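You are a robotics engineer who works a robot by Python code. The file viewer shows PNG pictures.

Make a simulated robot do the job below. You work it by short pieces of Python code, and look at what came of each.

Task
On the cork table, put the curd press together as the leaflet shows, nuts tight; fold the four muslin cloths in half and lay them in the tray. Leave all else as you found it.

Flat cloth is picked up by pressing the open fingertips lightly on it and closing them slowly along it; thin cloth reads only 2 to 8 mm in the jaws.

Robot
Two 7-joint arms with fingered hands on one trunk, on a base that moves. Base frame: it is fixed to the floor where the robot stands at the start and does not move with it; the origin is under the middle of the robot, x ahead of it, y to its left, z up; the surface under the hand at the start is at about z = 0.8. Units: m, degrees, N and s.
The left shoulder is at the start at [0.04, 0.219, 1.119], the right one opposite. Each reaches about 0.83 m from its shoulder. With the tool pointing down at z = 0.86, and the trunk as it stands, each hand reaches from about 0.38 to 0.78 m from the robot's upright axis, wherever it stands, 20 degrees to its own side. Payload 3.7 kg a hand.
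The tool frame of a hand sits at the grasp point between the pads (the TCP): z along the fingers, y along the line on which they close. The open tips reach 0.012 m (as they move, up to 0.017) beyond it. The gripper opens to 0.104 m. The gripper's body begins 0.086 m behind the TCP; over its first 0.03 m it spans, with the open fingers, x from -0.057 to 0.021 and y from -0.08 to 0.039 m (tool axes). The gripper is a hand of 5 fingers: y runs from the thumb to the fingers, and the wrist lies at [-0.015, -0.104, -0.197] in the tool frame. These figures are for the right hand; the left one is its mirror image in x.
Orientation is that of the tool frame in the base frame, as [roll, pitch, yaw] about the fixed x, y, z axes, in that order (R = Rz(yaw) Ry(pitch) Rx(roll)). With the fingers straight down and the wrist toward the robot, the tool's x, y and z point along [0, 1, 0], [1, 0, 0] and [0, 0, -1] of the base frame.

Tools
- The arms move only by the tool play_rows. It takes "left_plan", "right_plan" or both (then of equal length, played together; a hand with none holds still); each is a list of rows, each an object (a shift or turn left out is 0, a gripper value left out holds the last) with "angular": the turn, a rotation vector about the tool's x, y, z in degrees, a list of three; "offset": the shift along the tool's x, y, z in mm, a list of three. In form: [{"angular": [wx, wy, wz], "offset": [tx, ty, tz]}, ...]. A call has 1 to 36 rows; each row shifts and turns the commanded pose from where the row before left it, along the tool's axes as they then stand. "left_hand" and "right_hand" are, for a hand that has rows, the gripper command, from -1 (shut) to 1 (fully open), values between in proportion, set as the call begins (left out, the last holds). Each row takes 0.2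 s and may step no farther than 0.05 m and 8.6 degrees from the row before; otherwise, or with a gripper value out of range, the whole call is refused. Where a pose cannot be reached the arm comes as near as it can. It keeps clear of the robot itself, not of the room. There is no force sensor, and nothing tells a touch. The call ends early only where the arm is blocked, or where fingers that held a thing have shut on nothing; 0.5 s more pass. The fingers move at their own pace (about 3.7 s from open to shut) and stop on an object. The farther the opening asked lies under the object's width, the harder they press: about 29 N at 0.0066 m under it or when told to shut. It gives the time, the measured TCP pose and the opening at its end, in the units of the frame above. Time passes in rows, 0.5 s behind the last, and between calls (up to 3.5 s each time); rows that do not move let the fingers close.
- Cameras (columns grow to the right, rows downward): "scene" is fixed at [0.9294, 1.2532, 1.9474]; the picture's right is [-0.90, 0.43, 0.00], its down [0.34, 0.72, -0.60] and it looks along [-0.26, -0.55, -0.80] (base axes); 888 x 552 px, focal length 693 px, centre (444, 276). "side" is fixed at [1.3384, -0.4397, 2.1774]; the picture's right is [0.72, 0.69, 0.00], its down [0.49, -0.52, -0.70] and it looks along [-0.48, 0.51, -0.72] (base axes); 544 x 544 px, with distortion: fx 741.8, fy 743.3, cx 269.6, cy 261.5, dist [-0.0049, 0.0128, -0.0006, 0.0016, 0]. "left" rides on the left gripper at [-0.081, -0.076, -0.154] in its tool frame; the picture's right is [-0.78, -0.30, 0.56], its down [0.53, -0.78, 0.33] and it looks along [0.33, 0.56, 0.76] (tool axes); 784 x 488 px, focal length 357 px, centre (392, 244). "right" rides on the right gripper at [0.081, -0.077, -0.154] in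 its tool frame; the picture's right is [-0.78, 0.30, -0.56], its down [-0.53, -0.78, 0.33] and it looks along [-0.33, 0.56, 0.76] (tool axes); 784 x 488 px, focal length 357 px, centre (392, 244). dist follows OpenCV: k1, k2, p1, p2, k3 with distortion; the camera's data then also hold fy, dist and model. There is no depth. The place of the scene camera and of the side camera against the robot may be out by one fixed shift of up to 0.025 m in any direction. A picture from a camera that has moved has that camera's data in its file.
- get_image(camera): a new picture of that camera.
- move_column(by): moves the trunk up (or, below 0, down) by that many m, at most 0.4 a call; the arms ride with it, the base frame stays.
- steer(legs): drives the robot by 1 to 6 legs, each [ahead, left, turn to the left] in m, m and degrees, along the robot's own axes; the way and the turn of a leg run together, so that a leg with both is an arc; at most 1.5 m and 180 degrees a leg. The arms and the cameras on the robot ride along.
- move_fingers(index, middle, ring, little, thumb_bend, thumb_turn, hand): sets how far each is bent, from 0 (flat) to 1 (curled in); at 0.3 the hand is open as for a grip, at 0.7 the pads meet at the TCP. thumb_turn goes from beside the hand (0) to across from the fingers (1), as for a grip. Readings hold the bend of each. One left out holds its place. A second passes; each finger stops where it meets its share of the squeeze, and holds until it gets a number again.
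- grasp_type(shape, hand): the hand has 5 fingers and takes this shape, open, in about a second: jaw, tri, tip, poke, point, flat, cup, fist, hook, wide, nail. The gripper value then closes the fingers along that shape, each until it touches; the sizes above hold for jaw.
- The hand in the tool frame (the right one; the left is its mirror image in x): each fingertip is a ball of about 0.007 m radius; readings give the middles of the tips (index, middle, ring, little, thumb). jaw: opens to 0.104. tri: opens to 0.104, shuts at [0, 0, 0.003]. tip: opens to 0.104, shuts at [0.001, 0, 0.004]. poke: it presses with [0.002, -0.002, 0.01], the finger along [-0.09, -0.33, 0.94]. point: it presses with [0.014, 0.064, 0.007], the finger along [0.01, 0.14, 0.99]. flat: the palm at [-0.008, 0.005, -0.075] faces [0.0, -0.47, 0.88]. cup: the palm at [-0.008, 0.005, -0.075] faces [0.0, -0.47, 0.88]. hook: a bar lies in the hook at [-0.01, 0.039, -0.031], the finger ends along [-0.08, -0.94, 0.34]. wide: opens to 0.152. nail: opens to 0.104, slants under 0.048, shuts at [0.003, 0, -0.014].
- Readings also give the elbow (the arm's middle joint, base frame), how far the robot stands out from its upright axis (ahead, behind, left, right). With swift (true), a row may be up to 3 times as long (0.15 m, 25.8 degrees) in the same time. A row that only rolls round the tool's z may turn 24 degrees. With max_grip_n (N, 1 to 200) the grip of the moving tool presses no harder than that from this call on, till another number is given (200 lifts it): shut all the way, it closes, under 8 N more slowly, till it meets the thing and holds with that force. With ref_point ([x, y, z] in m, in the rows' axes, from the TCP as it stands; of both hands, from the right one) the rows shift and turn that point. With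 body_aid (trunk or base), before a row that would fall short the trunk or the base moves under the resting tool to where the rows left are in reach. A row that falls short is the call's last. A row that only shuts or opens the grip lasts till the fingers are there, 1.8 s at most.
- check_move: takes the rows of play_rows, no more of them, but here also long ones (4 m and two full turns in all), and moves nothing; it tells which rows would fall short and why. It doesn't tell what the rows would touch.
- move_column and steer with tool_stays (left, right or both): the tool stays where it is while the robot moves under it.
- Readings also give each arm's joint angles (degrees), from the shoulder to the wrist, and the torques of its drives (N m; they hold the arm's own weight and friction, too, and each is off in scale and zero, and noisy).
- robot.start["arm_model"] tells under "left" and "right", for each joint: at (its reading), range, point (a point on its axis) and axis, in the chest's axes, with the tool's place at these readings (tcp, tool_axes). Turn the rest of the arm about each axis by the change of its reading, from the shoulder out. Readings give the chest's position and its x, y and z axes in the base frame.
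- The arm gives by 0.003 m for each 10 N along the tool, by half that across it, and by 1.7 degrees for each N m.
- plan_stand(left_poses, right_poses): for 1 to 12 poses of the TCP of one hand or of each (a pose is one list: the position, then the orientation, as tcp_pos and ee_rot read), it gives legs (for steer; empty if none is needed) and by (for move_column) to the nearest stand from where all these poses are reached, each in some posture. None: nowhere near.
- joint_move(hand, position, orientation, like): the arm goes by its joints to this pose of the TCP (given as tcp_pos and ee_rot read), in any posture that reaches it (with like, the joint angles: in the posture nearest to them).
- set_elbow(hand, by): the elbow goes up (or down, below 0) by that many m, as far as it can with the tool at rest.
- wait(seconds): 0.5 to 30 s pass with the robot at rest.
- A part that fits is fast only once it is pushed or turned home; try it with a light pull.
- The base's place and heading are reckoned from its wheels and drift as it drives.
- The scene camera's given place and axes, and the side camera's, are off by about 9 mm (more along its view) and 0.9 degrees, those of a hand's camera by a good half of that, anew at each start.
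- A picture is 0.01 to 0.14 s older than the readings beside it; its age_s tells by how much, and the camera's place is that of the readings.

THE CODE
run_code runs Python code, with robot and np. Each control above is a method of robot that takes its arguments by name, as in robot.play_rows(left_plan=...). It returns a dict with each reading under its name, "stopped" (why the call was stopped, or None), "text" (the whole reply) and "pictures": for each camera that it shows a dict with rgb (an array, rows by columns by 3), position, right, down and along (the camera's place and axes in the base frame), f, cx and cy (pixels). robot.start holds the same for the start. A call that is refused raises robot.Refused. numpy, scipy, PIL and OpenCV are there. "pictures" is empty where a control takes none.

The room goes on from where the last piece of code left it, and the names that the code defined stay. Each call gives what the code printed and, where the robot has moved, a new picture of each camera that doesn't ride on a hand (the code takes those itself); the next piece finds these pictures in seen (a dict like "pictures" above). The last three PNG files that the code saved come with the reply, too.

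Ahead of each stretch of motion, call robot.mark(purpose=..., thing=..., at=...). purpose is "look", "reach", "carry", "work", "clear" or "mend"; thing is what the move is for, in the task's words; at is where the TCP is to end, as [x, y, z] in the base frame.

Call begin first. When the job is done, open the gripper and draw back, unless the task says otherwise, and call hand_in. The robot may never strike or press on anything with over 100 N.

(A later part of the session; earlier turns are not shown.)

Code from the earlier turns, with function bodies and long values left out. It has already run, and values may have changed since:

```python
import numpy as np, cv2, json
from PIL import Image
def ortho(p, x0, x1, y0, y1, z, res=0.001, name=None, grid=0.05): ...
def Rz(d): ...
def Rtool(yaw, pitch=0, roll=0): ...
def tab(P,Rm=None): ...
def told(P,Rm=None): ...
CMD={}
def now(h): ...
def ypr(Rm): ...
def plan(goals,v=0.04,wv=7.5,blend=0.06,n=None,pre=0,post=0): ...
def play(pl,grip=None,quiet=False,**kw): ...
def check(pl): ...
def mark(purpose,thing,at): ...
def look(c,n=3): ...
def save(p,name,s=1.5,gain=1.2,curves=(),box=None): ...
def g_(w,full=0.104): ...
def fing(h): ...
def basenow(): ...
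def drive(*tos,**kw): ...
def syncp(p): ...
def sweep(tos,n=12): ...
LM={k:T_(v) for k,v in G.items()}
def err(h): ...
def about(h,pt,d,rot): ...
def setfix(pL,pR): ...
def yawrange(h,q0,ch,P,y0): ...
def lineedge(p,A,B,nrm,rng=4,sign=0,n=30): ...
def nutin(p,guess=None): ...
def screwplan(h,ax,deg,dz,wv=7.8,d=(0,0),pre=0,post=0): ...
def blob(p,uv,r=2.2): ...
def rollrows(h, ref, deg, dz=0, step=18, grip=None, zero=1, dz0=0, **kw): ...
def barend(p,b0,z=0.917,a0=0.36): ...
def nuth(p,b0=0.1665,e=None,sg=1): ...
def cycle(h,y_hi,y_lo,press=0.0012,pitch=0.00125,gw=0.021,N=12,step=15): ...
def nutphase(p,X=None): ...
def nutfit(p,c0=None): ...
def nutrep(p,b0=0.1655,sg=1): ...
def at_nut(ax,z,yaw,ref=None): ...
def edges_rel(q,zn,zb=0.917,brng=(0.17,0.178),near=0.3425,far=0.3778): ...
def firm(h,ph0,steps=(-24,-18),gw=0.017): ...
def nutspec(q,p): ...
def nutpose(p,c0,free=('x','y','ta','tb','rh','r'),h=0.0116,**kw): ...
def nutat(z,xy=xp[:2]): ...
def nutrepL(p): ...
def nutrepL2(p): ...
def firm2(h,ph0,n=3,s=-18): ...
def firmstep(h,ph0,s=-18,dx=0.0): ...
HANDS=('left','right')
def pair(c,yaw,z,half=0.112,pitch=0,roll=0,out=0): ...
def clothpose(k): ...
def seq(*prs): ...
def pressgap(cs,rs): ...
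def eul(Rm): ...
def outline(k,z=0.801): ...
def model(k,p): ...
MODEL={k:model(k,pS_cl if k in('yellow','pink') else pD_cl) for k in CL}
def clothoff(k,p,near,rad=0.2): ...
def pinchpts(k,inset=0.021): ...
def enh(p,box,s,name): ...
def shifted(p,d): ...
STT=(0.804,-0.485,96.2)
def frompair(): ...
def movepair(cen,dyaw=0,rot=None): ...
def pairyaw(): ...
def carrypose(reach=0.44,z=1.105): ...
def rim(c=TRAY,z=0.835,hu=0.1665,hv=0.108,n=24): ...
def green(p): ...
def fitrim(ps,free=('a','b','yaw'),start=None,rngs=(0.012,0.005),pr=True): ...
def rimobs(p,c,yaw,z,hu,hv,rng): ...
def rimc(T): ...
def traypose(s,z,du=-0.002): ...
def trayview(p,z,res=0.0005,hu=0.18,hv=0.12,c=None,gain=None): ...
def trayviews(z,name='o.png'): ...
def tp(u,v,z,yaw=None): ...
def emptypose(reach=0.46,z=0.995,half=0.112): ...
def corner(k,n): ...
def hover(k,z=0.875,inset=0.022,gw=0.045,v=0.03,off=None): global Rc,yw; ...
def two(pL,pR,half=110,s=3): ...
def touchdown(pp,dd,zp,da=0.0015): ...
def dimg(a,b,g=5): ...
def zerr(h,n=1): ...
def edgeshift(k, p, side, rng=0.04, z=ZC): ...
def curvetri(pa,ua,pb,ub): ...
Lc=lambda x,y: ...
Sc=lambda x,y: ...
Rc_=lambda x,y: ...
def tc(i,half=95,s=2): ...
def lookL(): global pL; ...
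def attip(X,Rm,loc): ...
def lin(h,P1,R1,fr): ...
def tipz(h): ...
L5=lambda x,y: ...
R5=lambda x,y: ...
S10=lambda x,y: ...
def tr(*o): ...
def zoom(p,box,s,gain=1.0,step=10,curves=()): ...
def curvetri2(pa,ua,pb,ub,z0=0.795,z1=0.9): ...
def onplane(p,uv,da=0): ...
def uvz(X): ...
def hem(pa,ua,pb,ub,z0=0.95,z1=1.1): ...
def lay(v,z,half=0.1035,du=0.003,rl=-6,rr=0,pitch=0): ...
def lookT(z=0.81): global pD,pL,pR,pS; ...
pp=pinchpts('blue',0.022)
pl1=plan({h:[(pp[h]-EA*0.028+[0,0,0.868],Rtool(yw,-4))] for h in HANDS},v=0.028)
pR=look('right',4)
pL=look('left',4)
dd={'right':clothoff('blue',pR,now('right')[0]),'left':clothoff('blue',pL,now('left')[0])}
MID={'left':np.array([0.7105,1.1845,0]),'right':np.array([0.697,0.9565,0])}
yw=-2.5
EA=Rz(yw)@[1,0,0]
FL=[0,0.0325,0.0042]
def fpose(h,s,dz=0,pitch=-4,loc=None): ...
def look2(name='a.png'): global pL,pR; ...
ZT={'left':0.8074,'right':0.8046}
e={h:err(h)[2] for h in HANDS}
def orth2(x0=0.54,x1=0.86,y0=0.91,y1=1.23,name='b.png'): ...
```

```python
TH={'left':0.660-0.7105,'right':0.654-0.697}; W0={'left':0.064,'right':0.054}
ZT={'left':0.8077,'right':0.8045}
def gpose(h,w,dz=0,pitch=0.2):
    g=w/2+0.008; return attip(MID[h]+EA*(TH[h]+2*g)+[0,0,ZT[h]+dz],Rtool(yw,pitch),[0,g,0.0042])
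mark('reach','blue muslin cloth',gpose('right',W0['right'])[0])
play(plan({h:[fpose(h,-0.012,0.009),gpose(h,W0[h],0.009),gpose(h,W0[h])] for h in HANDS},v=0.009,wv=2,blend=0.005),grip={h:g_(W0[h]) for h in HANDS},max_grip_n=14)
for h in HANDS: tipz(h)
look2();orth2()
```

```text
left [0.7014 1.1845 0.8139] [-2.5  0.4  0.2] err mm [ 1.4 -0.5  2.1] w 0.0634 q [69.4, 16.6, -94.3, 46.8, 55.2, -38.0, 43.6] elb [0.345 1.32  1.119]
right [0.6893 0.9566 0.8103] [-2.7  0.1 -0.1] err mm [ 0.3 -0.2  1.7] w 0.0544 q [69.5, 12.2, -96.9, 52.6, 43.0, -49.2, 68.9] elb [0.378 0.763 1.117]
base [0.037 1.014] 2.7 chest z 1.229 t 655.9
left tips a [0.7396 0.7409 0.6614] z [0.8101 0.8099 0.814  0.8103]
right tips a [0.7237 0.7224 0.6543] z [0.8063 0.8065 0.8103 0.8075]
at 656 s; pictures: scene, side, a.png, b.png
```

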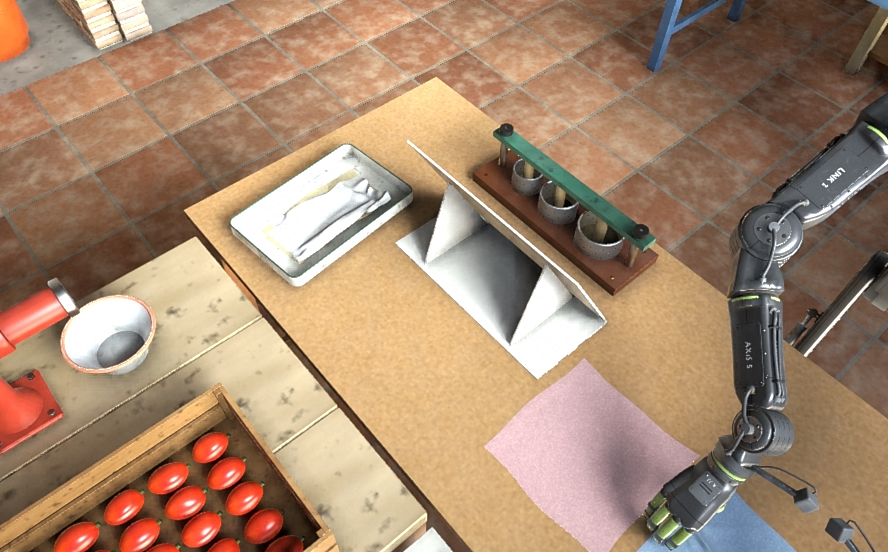

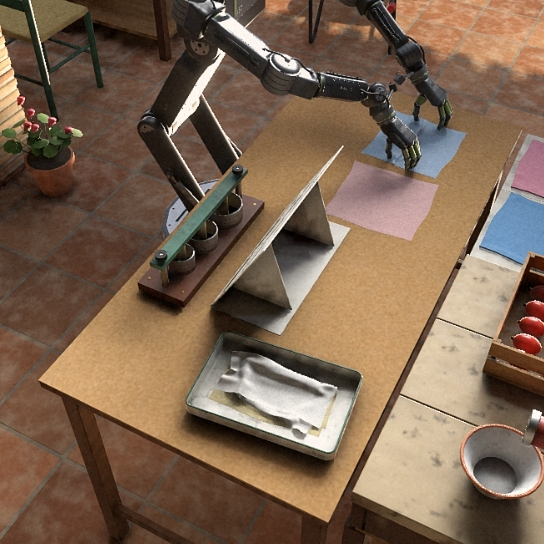

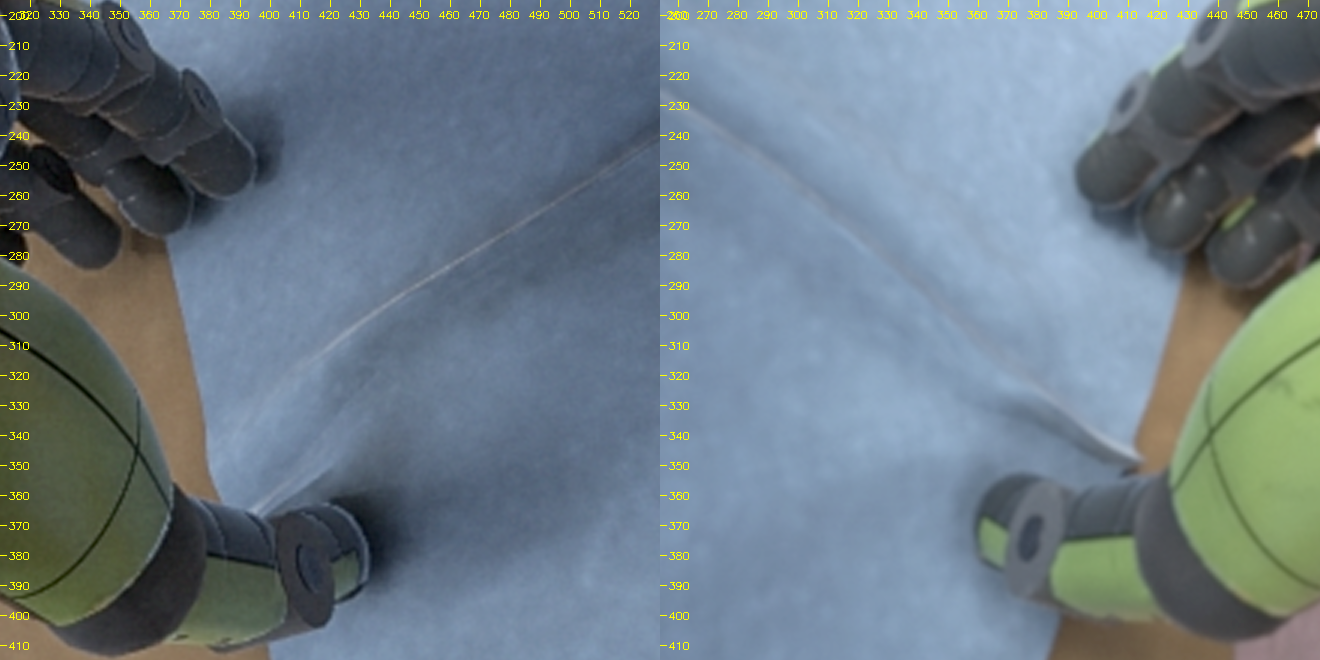

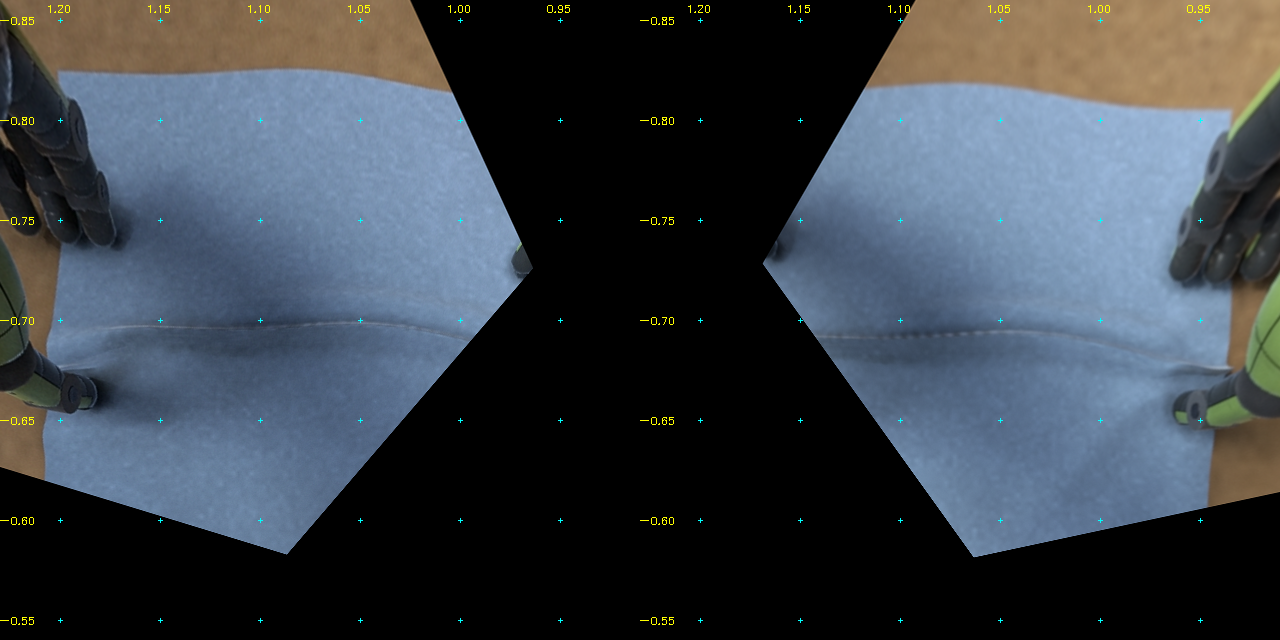

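```python
PT={'left':-0.9,'right':-0.2}; ZT={'left':0.8079,'right':0.8047}
mark('work','blue muslin cloth',gpose('right',0.0)[0])
play({h:[told(*gpose(h,W0[h],0,PT[h]))] for h in HANDS},quiet=True)
for h in HANDS: tipz(h)
W1={h:W0[h]-0.03 for h in HANDS}
play({h:[told(*gpose(h,W0[h]-0.03*f,0,PT[h])) for f in (0.3,0.5,0.7,0.9,1.0)] for h in HANDS},grip={h:g_(W1[h]) for h in HANDS},max_grip_n=20)
for h in HANDS: tipz(h)
look2();orth2()
```

```text
left tips a [0.7398 0.7411 0.6617] z [0.8096 0.8094 0.8135 0.8113]
right tips a [0.7241 0.7226 0.6547] z [0.8066 0.8068 0.8106 0.8077]
left [0.6853 1.1856 0.813 ] [-2.7 -1.   0.3] err mm [ 0.2 -0.   0.5] w 0.0274 q [69.5, 19.5, -94.5, 52.7, 53.4, -40.6, 46.4] elb [0.341 1.335 1.121]
right [0.6744 0.9576 0.8094] [-2.7 -0.  -0.1] err mm [0.3 0.1 0.4] w 0.0155 q [69.2, 14.5, -97.1, 58.5, 40.4, -51.6, 72.6] elb [0.377 0.75  1.116]
base [0.037 1.014] 2.7 chest z 1.2289 t 658.1
left tips a [0.7018 0.7072 0.668 ] z [0.8091 0.8089 0.8119 0.8122]
right tips a [0.6857 0.6874 0.6682] z [0.8061 0.8065 0.809  0.8102]
at 659 s; pictures: scene, side, a.png, b.png
```

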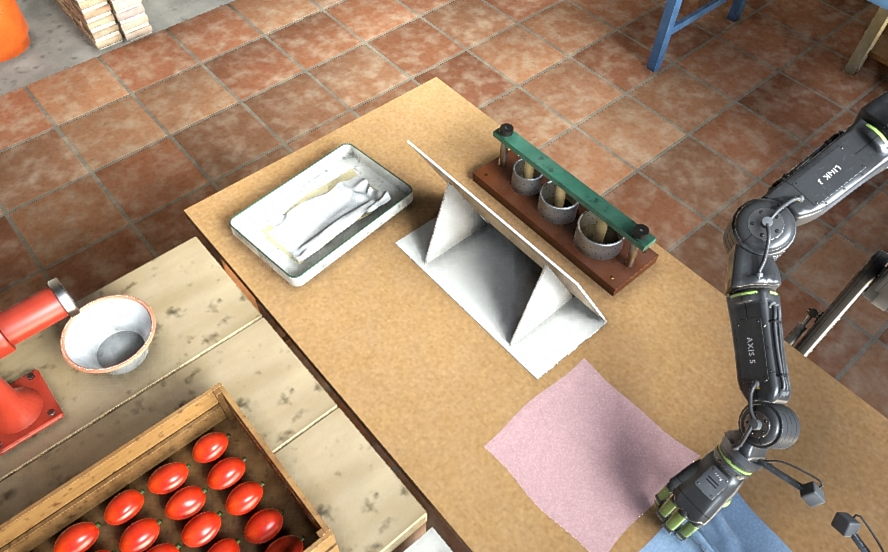

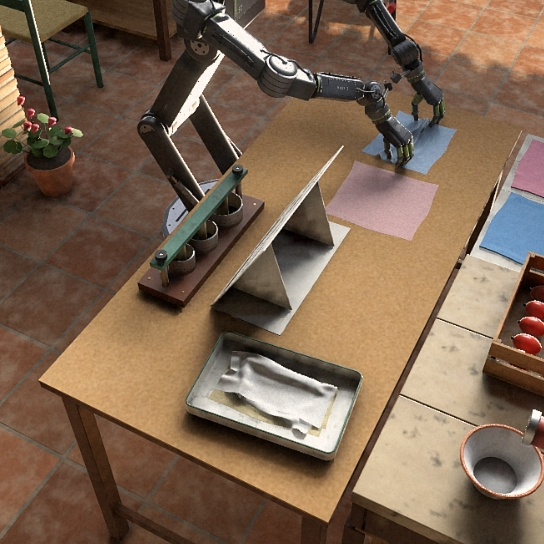

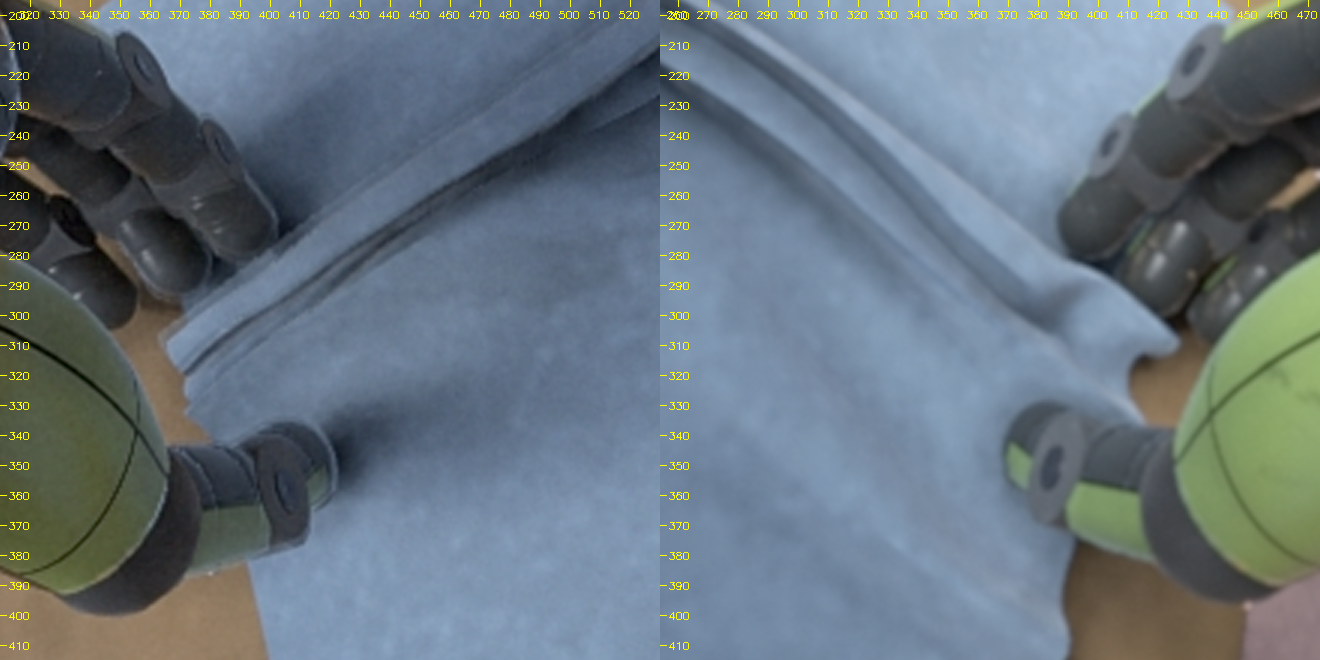

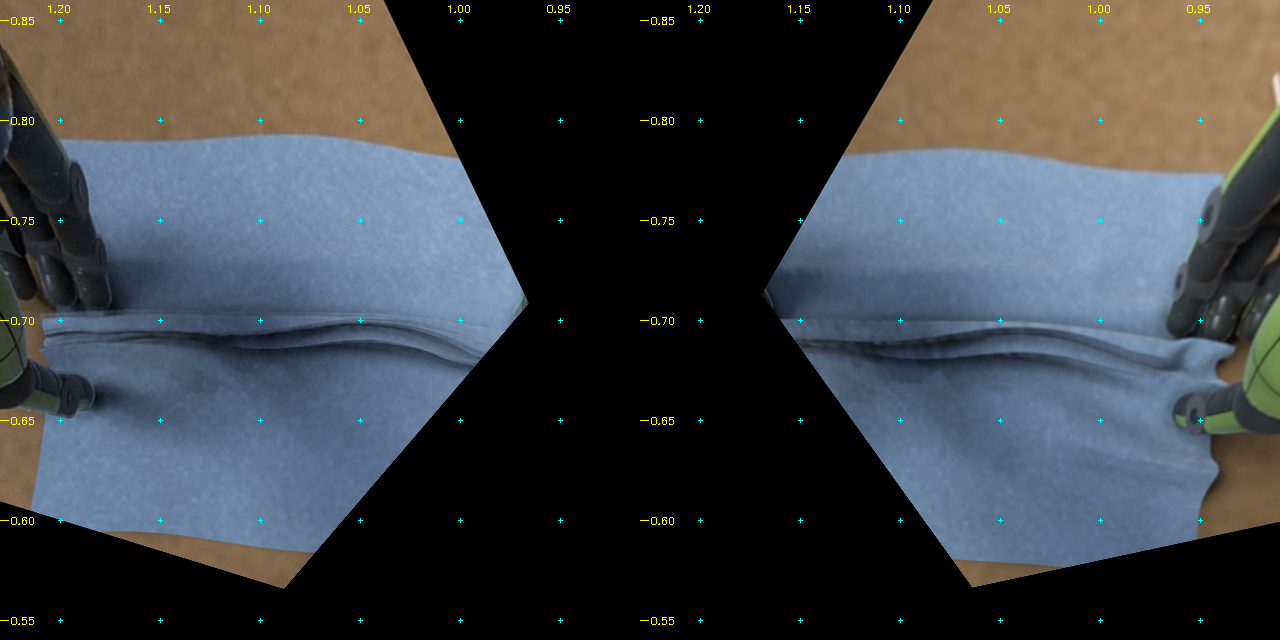

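```python
ZC_={'left':0.8118,'right':0.8085}; Rp=Rtool(yw,4)
P0={h:tab(*CMD[h])[0] for h in HANDS}
play({h:lin(h,np.r_[P0[h][:2],ZC_[h]],Rp,[0.5,1.0]) for h in HANDS},quiet=True)
for h in HANDS: fing(h); tipz(h); print(err(h))
look2();orth2()
```

```text
0.0349 [0.56, 0.56, 0.57, 0.57, 0.56, 1.0] [[-0.0056, 0.0237, 0.004], [0.0115, 0.0251, 0.0036], [0.0279, 0.024, 0.0005], [0.0425, 0.0261, -0.0117], [-0.0008, -0.0249, 0.0026]]
left tips a [0.7088 0.711  0.6605] z [0.8121 0.8127 0.8158 0.81  ]
[0.0812908  0.74060347 2.6       ]
0.0238 [0.61, 0.6, 0.61, 0.61, 0.61, 1.0] [[0.0062, 0.0191, 0.0039], [-0.0114, 0.019, 0.0035], [-0.0272, 0.0196, 0.0007], [-0.0436, 0.0206, -0.0122], [-0.0004, -0.0227, 0.0029]]
right tips a [0.6929 0.692  0.6509] z [0.8092 0.8095 0.8123 0.8074]
[-0.7101444   0.77246343  3.3       ]
at 660 s; pictures: scene, side, a.png, b.png
```

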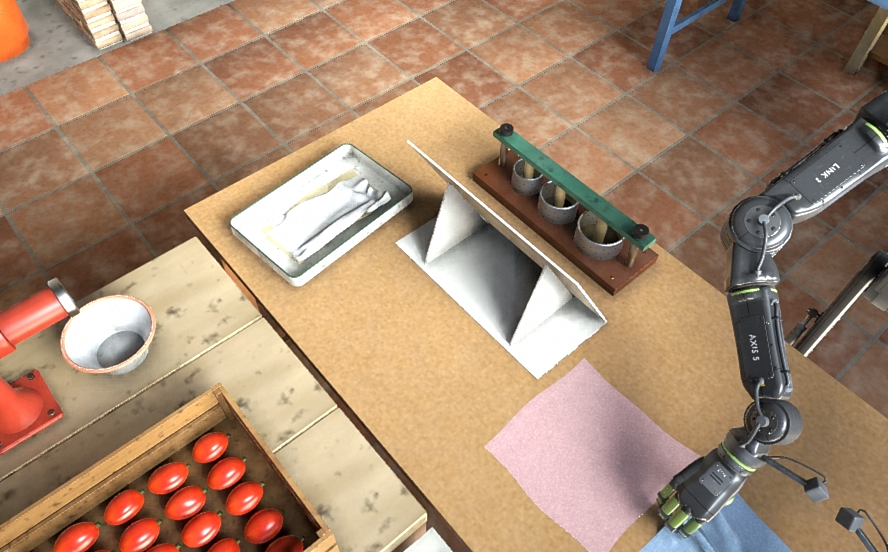

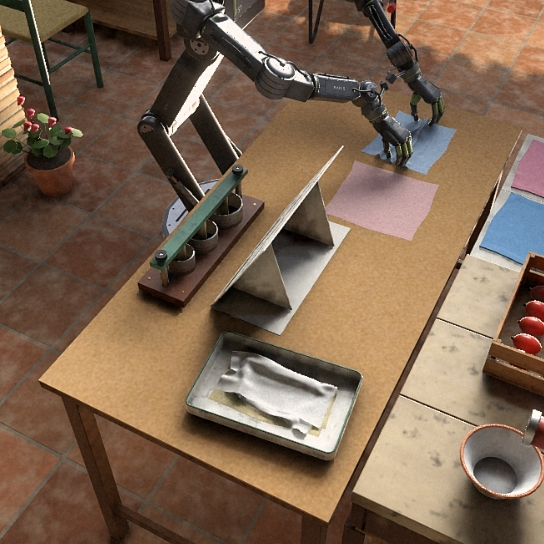

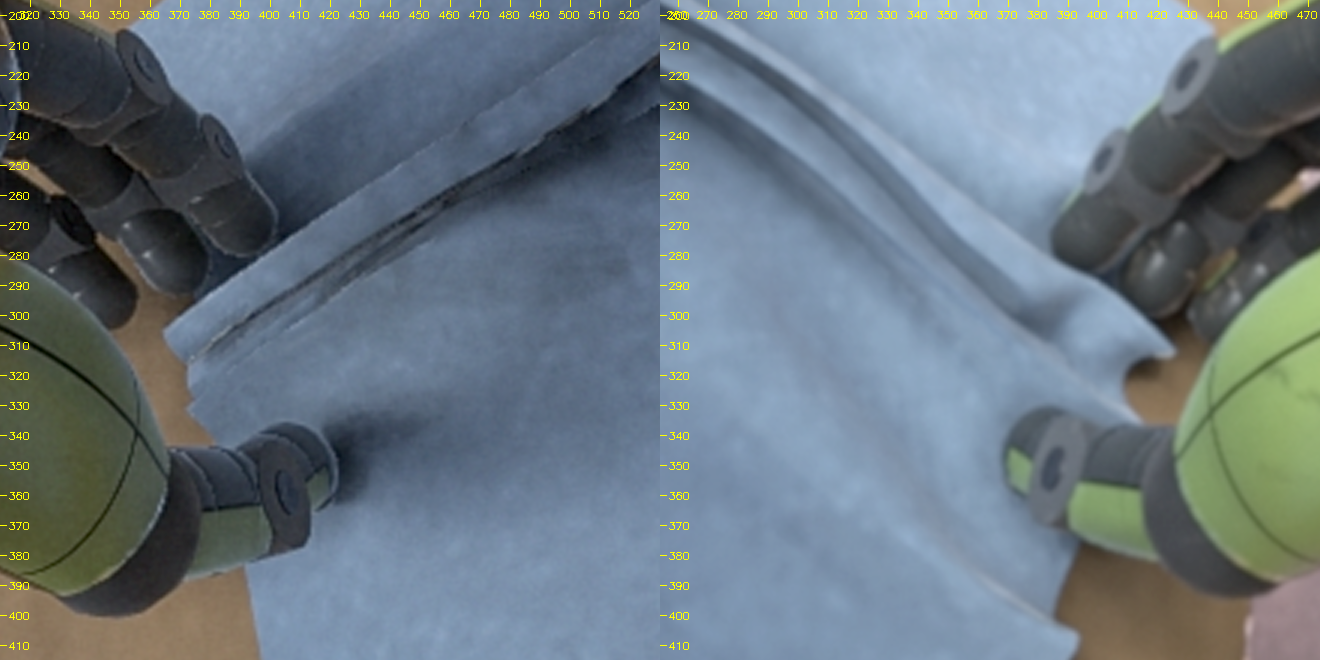

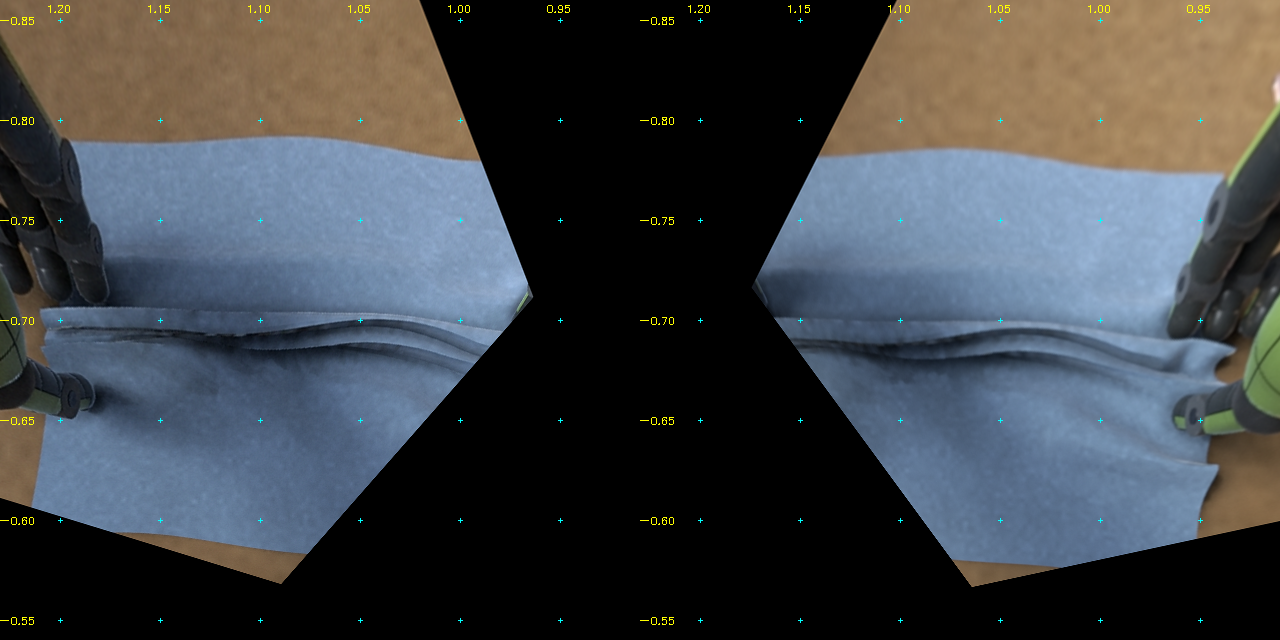

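```python
P0={h:tab(*CMD[h])[0] for h in HANDS}
FR_={'left':[0.24,0.4,0.56,0.72,0.88,1,1,1],'right':[0.33,0.56,0.79,1,1,1,1,1]}; DA={'left':0.017,'right':0.012}; Z0={'left':0.8131,'right':0.8103}; Z1={'left':0.8117,'right':0.8086}
play({h:[told(np.r_[(P0[h]+EA*DA[h]*f)[:2],Z0[h]+(Z1[h]-Z0[h])*f],Rp) for f in FR_[h]] for h in HANDS},grip={h:-1 for h in HANDS},max_grip_n=14)
for h in HANDS: fing(h); tipz(h)
robot.get_image(camera='left')
look2();orth2()
```

```text
left [0.7022 1.1844 0.8154] [-2.7  4.   0.2] err mm [ 0.1 -0.5  3.7] w 0.0 q [69.2, 18.3, -95.9, 50.2, 48.6, -35.5, 50.8] elb [0.343 1.328 1.119]
right [0.6855 0.9583 0.8114] [-2.5  4.   0. ] err mm [-0.5  1.3  2.8] w 0.0 q [68.5, 13.9, -97.3, 57.2, 35.1, -49.4, 75.7] elb [0.376 0.754 1.113]
base [0.037 1.014] 2.7 chest z 1.2297 t 662.1
0.0 [0.71, 0.71, 0.72, 0.72, 0.7, 1.0] [[-0.0041, 0.0018, 0.0036], [0.0114, 0.0001, 0.0036], [0.0278, -0.0001, -0.0004], [0.0431, 0.0015, -0.0117], [0.0013, -0.0128, 0.0044]]
left tips a [0.704  0.7031 0.6898] z [0.8119 0.8119 0.8159 0.8101]
0.0 [0.71, 0.72, 0.72, 0.72, 0.65, 1.0] [[0.0023, 0.0004, 0.003], [-0.0105, -0.0009, 0.0039], [-0.0278, -0.0003, -0.0005], [-0.0425, 0.002, -0.0128], [-0.0011, -0.0135, 0.0034]]
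right tips a [0.6862 0.6844 0.6722] z [0.8084 0.8074 0.8119 0.8071]
at 662 s; pictures: scene, side, a.png, b.png
```

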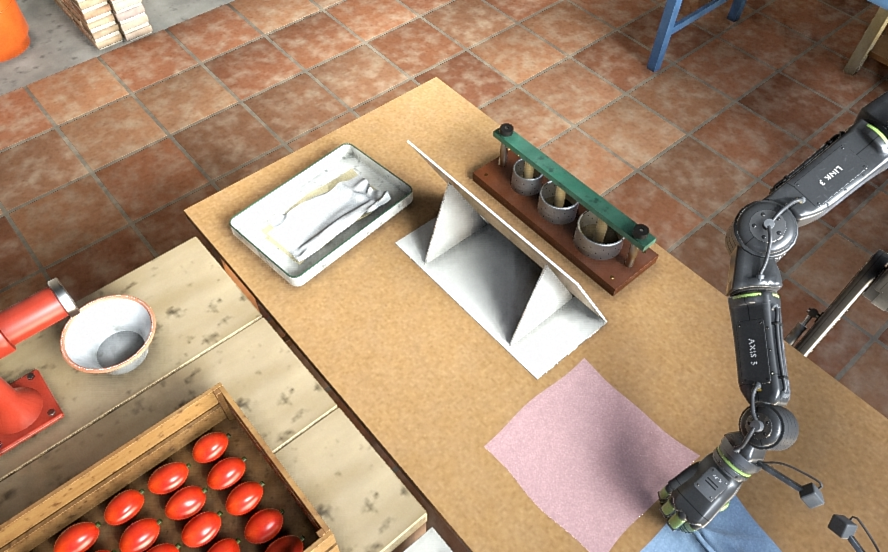

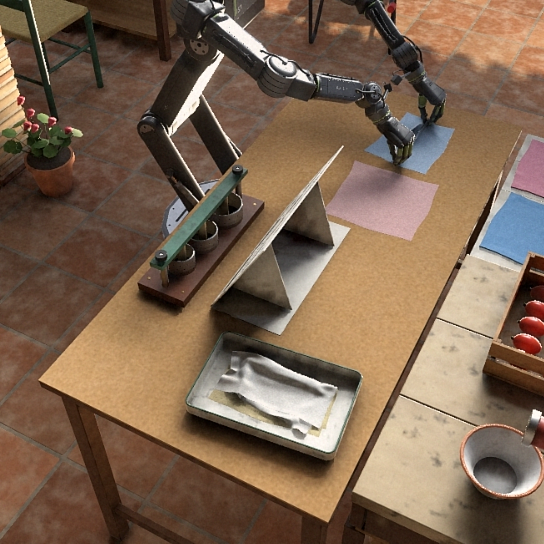

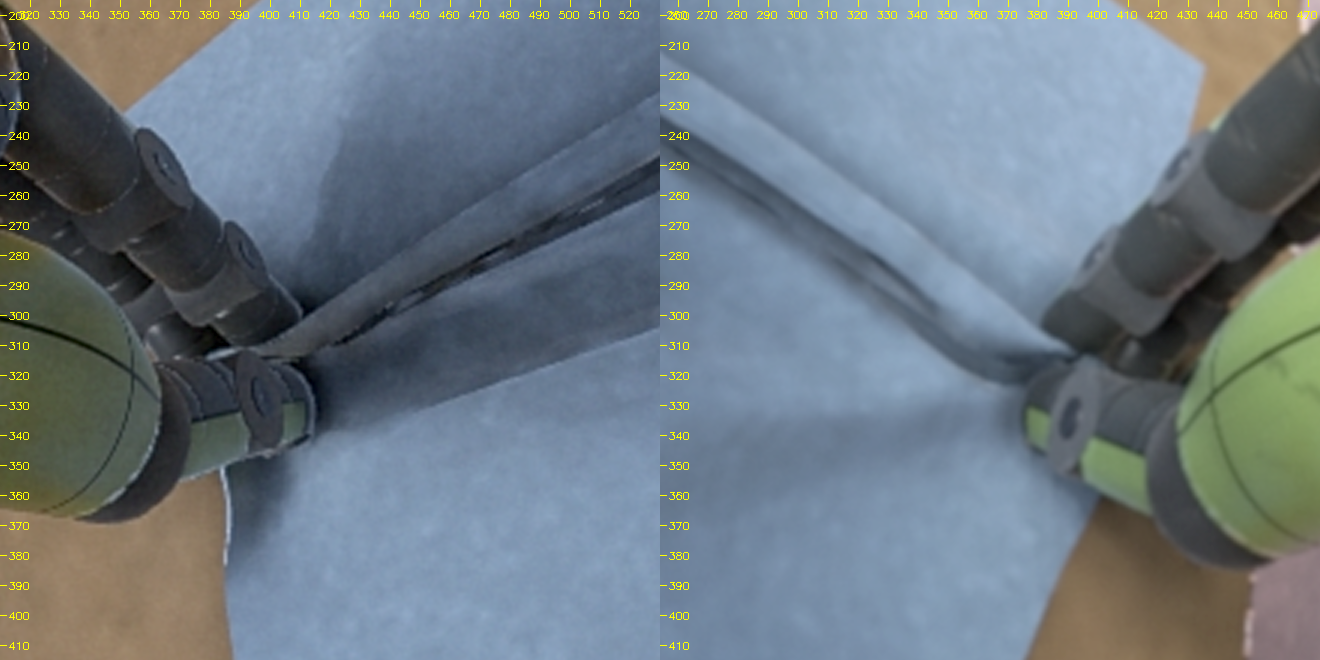

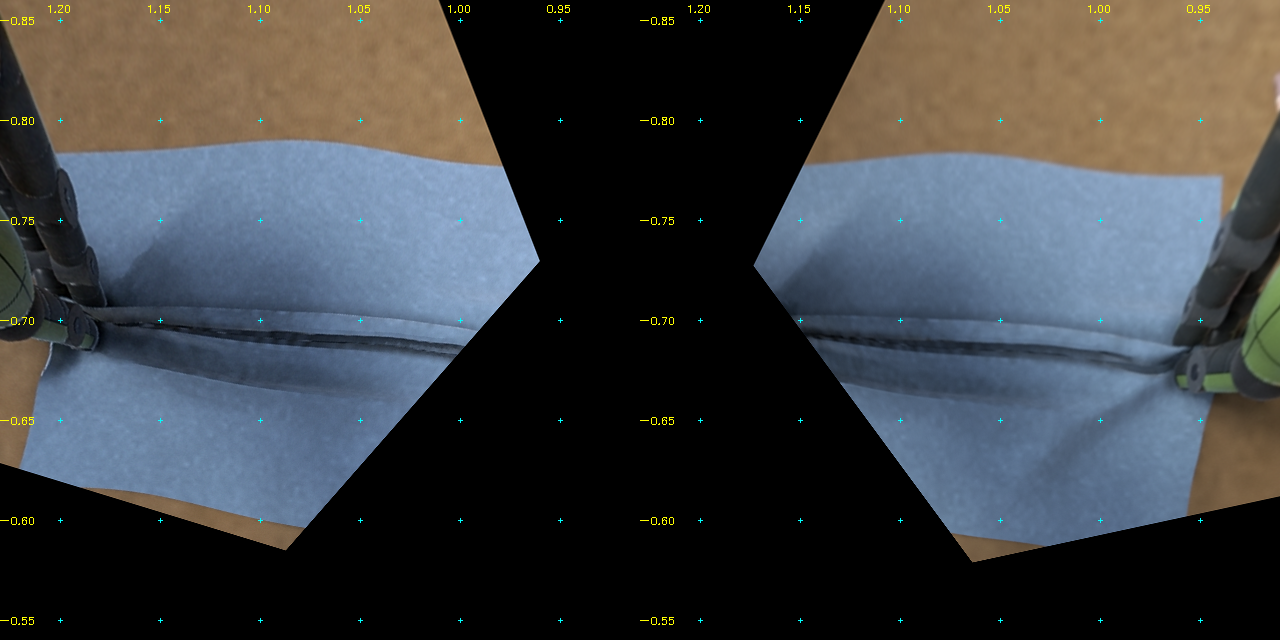

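```python
mark('carry','blue muslin cloth',tab(*CMD['right'])[0]+[0,0,0.15])
c0,_=frompair()
play(plan(seq(movepair(c0+[0,0,0.045])),v=0.008),max_grip_n=14)
for h in HANDS: fing(h)
look2(); Image.fromarray(np.hstack([save(pL,None,1.0),save(pR,None,1.0)])).save('b.png')
```

```text
left [0.7026 1.1846 0.8569] [-2.7  4.1  0.3] err mm [ 0.5 -0.3  0.2] w 0.0 q [74.3, 22.0, -97.4, 58.6, 49.9, -40.2, 53.2] elb [0.344 1.348 1.145]
right [0.6863 0.9575 0.854 ] [-2.7  4.  -0.1] err mm [0.3 0.5 0.4] w 0.0 q [73.2, 17.1, -96.9, 64.9, 38.0, -54.8, 75.4] elb [0.381 0.737 1.137]
base [0.037 1.014] 2.7 chest z 1.228 t 664.9
0.0 [0.7, 0.71, 0.72, 0.72, 0.7, 1.0] [[-0.0041, 0.0018, 0.0036], [0.0114, 0.0001, 0.0036], [0.0278, -0.0001, -0.0004], [0.0431, 0.0015, -0.0117], [0.0012, -0.0123, 0.0037]]
0.0 [0.71, 0.72, 0.72, 0.72, 0.65, 1.0] [[0.0023, 0.0004, 0.003], [-0.0105, -0.0009, 0.0039], [-0.0278, -0.0003, -0.0005], [-0.0425, 0.002, -0.0128], [-0.0011, -0.0135, 0.0034]]
at 665 s; pictures: scene, side, a.png, b.png
```

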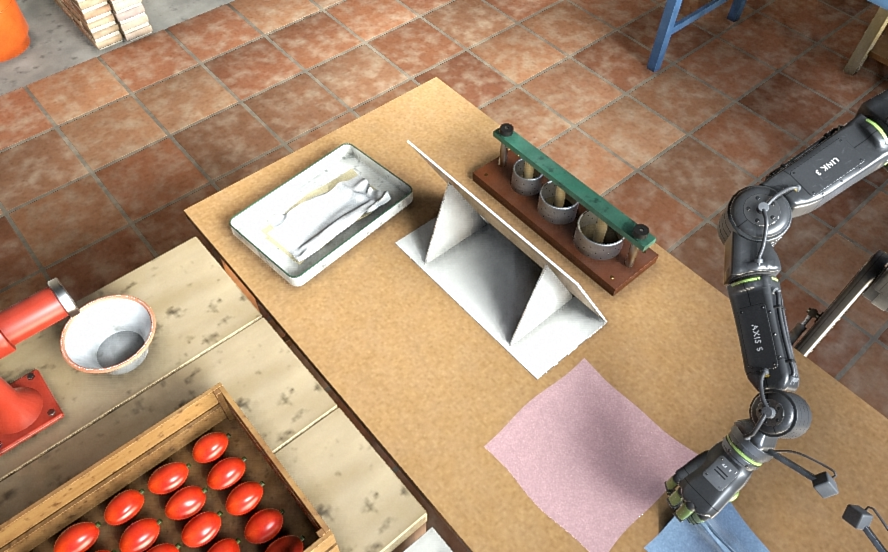

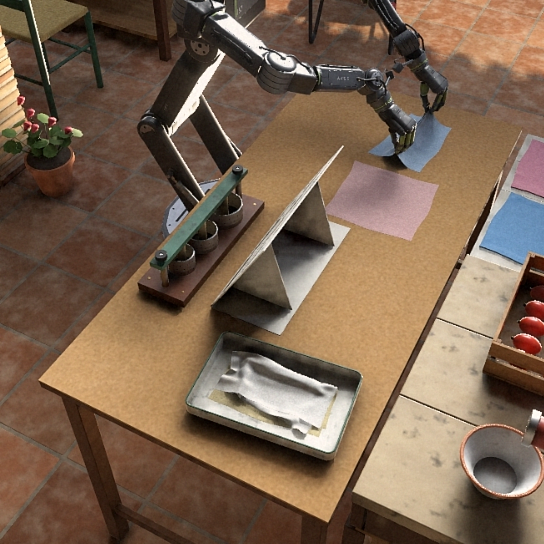

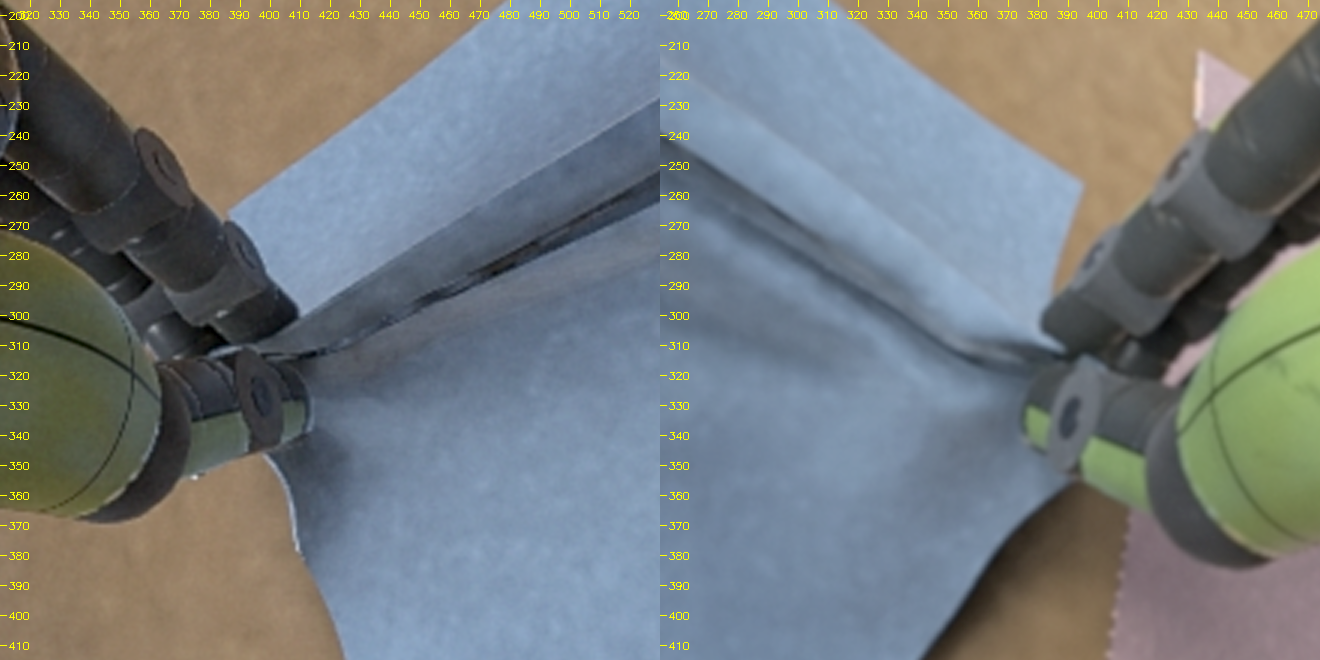

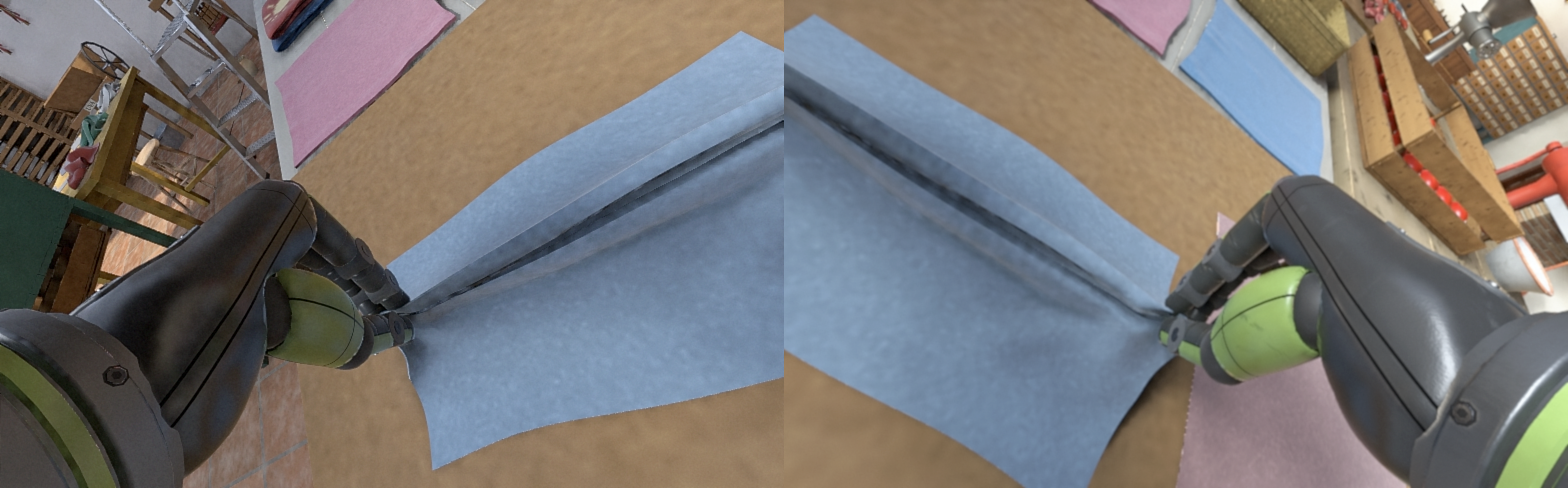

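```python
c0,_=frompair(); b_=basenow(); cen=b_[:2]+Rz(b_[2])[:2,0]*0.45
pl1=plan(seq(movepair(c0+[-0.005,0,0.075]),pair((c0[:2]+cen)/2,0,1.04,0.111,2,0,2),pair(cen,b_[2],1.105,0.1085,0,0,3)),v=0.018,blend=0.05)
print(len(pl1['left']),check(pl1)[:30], ypr(tab(*pl1['left'][-1])[1]),ypr(tab(*pl1['right'][-1])[1]))
play(pl1,max_grip_n=14)
for h in HANDS: fing(h)
look2(); Image.fromarray(np.hstack([save(pL,None,1.0),save(pR,None,1.0)])).save('b.png')
```

```text
22 every row is in reach
left fin [ 2.69404597 -0.         -3.        ] [ 2.69404597 -0.          3.        ]
left [0.4813 1.1428 1.1049] [ 2.5  0.1 -2.7] err mm [-0.5 -1.2 -0.1] w 0.0 q [99.7, 42.2, -85.8, 122.7, 65.6, -86.4, 81.3] elb [0.295 1.444 1.272]
right [0.4915 0.928  1.1055] [ 2.3 -0.3  2.9] err mm [-0.4  0.8  0.5] w 0.0 q [98.0, 41.9, -83.5, 122.6, 65.4, -88.5, 81.6] elb [0.339 0.611 1.266]
base [0.037 1.014] 2.7 chest z 1.2284 t 669.9
0.0 [0.7, 0.71, 0.72, 0.72, 0.7, 1.0] [[-0.0041, 0.0018, 0.0036], [0.0114, 0.0001, 0.0036], [0.0278, -0.0001, -0.0004], [0.0431, 0.0015, -0.0117], [0.0012, -0.0123, 0.0037]]
0.0 [0.71, 0.72, 0.72, 0.72, 0.65, 1.0] [[0.0023, 0.0004, 0.003], [-0.0105, -0.0009, 0.0039], [-0.0278, -0.0003, -0.0005], [-0.0425, 0.002, -0.0128], [-0.0011, -0.0135, 0.0034]]
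at 670 s; pictures: scene, side, a.png, b.png
```

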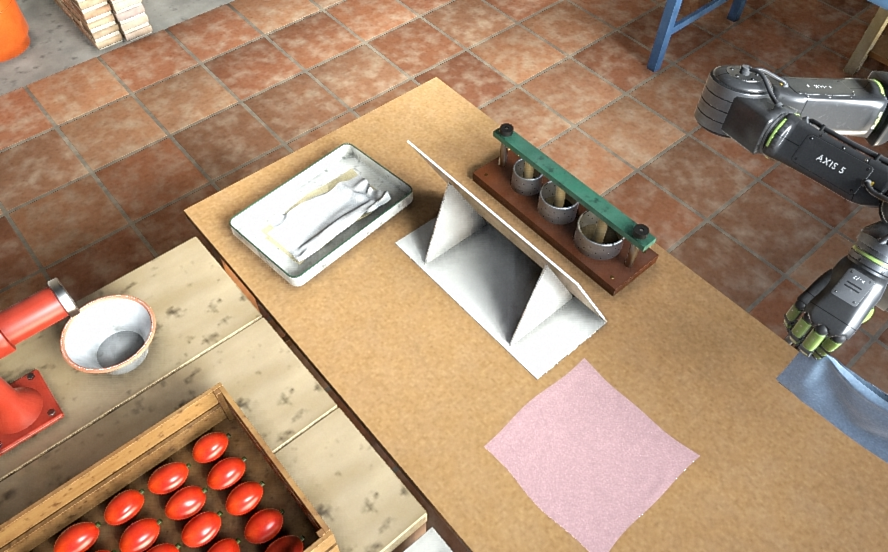

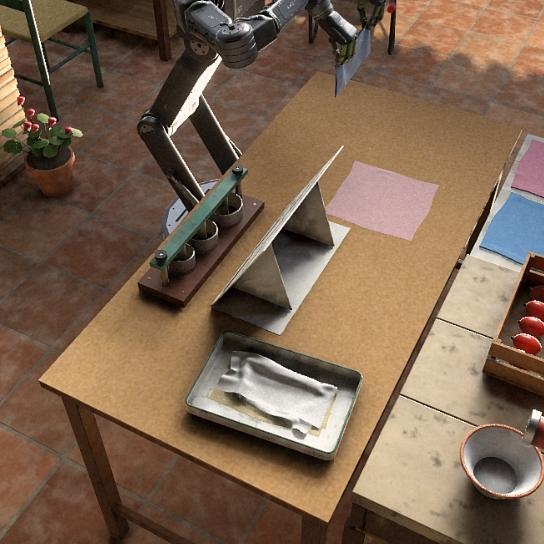

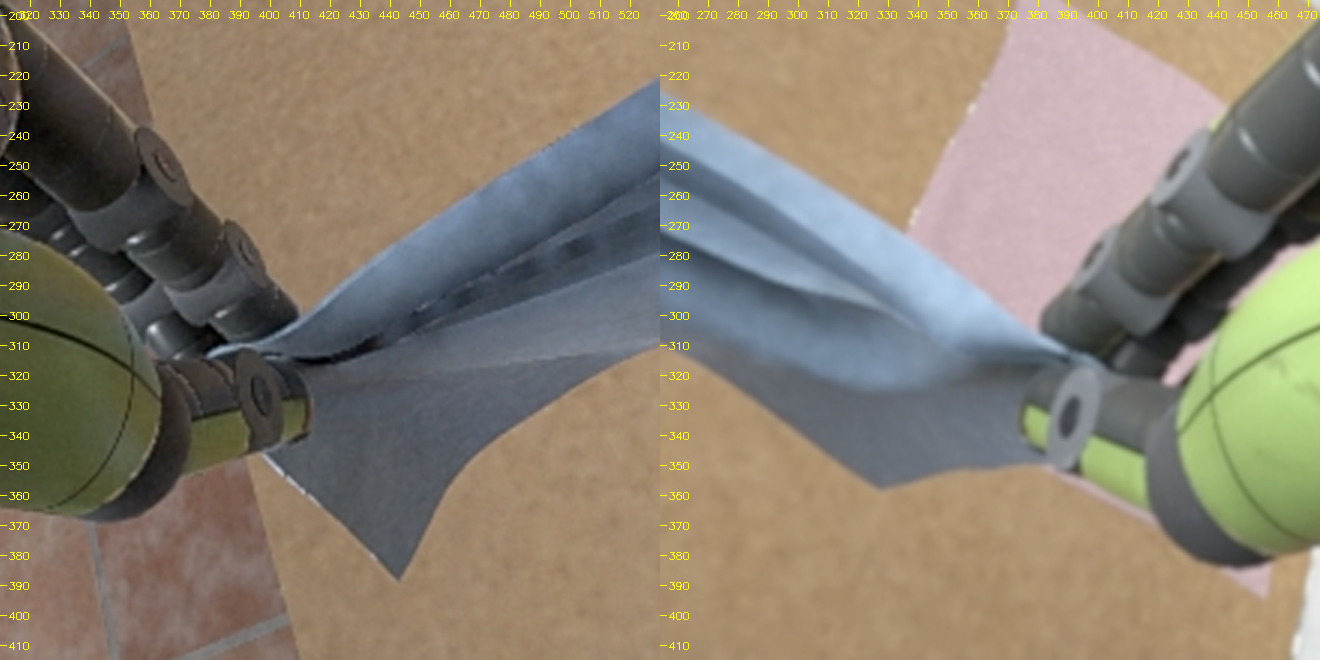

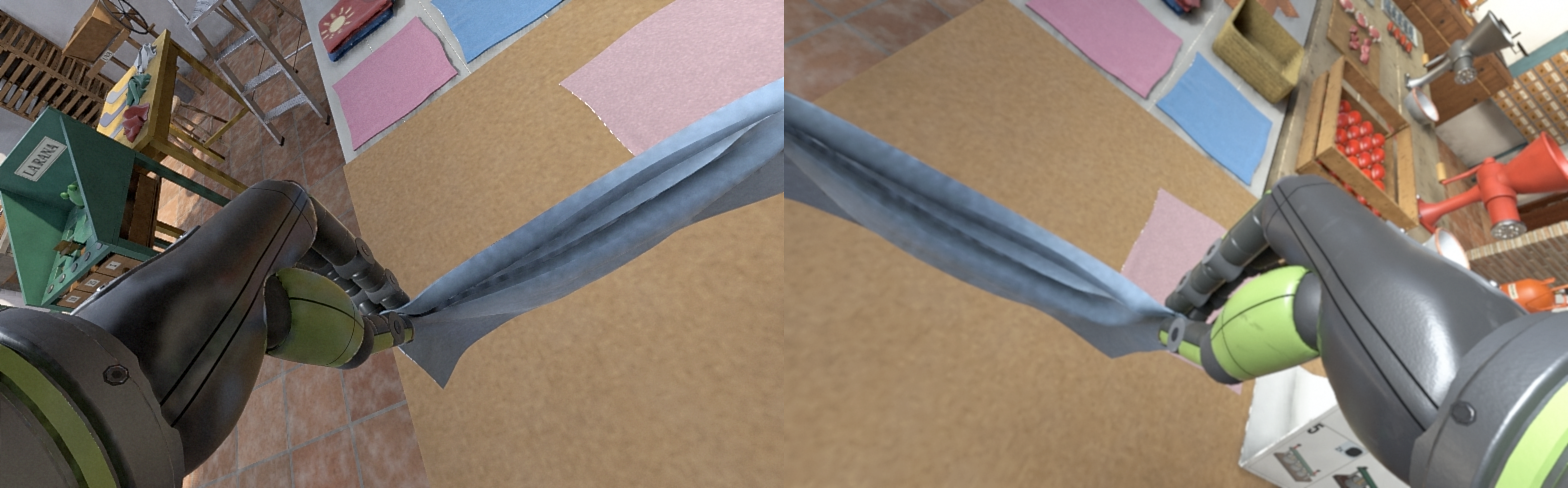

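```python
route=[(-0.14,-0.12,0),(0.30,-0.57,90)]
sweep(route+[STT])
mark('carry','blue muslin cloth',[0.857,-0.03,1.105])
drive(*route); fing('left'); fing('right')
pL=look('left',2);pR=look('right',2)
cv2_=[np.array([LM[k] for k in('st3','screw','tabNR')])]
Image.fromarray(np.hstack([save(pL,None,1.0,1,curves=cv2_),save(pR,None,1.0,1,curves=cv2_)])).save('a.png')
```

```text
sweep: leaflet clr 0.119 leg clr 0.159 max a 0.804
legs [[-0.204, -1.13, -2.69], [-0.0079, -0.699, 90.0]]
left [ 0.183  -0.0826  1.1045] [90.9  0.1 -2.8] err mm [0. 0. 0.] w 0.0 q [99.7, 42.2, -85.8, 122.7, 65.6, -86.4, 81.3] elb [-0.122 -0.262  1.272]
right [ 0.3983 -0.0778  1.1059] [90.7 -0.3  2.9] err mm [0. 0. 0.] w 0.0 q [98.0, 41.9, -83.5, 122.5, 65.4, -88.4, 81.5] elb [ 0.712 -0.239  1.266]
base [ 0.302 -0.533] 91.6 chest z 1.2286 t 680.5
0.0 [0.7, 0.71, 0.72, 0.72, 0.7, 1.0] [[-0.0036, 0.0026, 0.003], [0.0112, 0.0015, 0.0039], [0.0278, -0.0001, -0.0004], [0.0431, 0.0015, -0.0117], [0.0012, -0.0123, 0.0037]]
0.0 [0.71, 0.72, 0.72, 0.72, 0.65, 1.0] [[0.0023, 0.0004, 0.003], [-0.0109, -0.0014, 0.0021], [-0.0278, -0.0003, -0.0005], [-0.0425, 0.002, -0.0128], [0.0014, -0.0143, 0.0022]]
at 681 s; pictures: scene, side, a.png
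```

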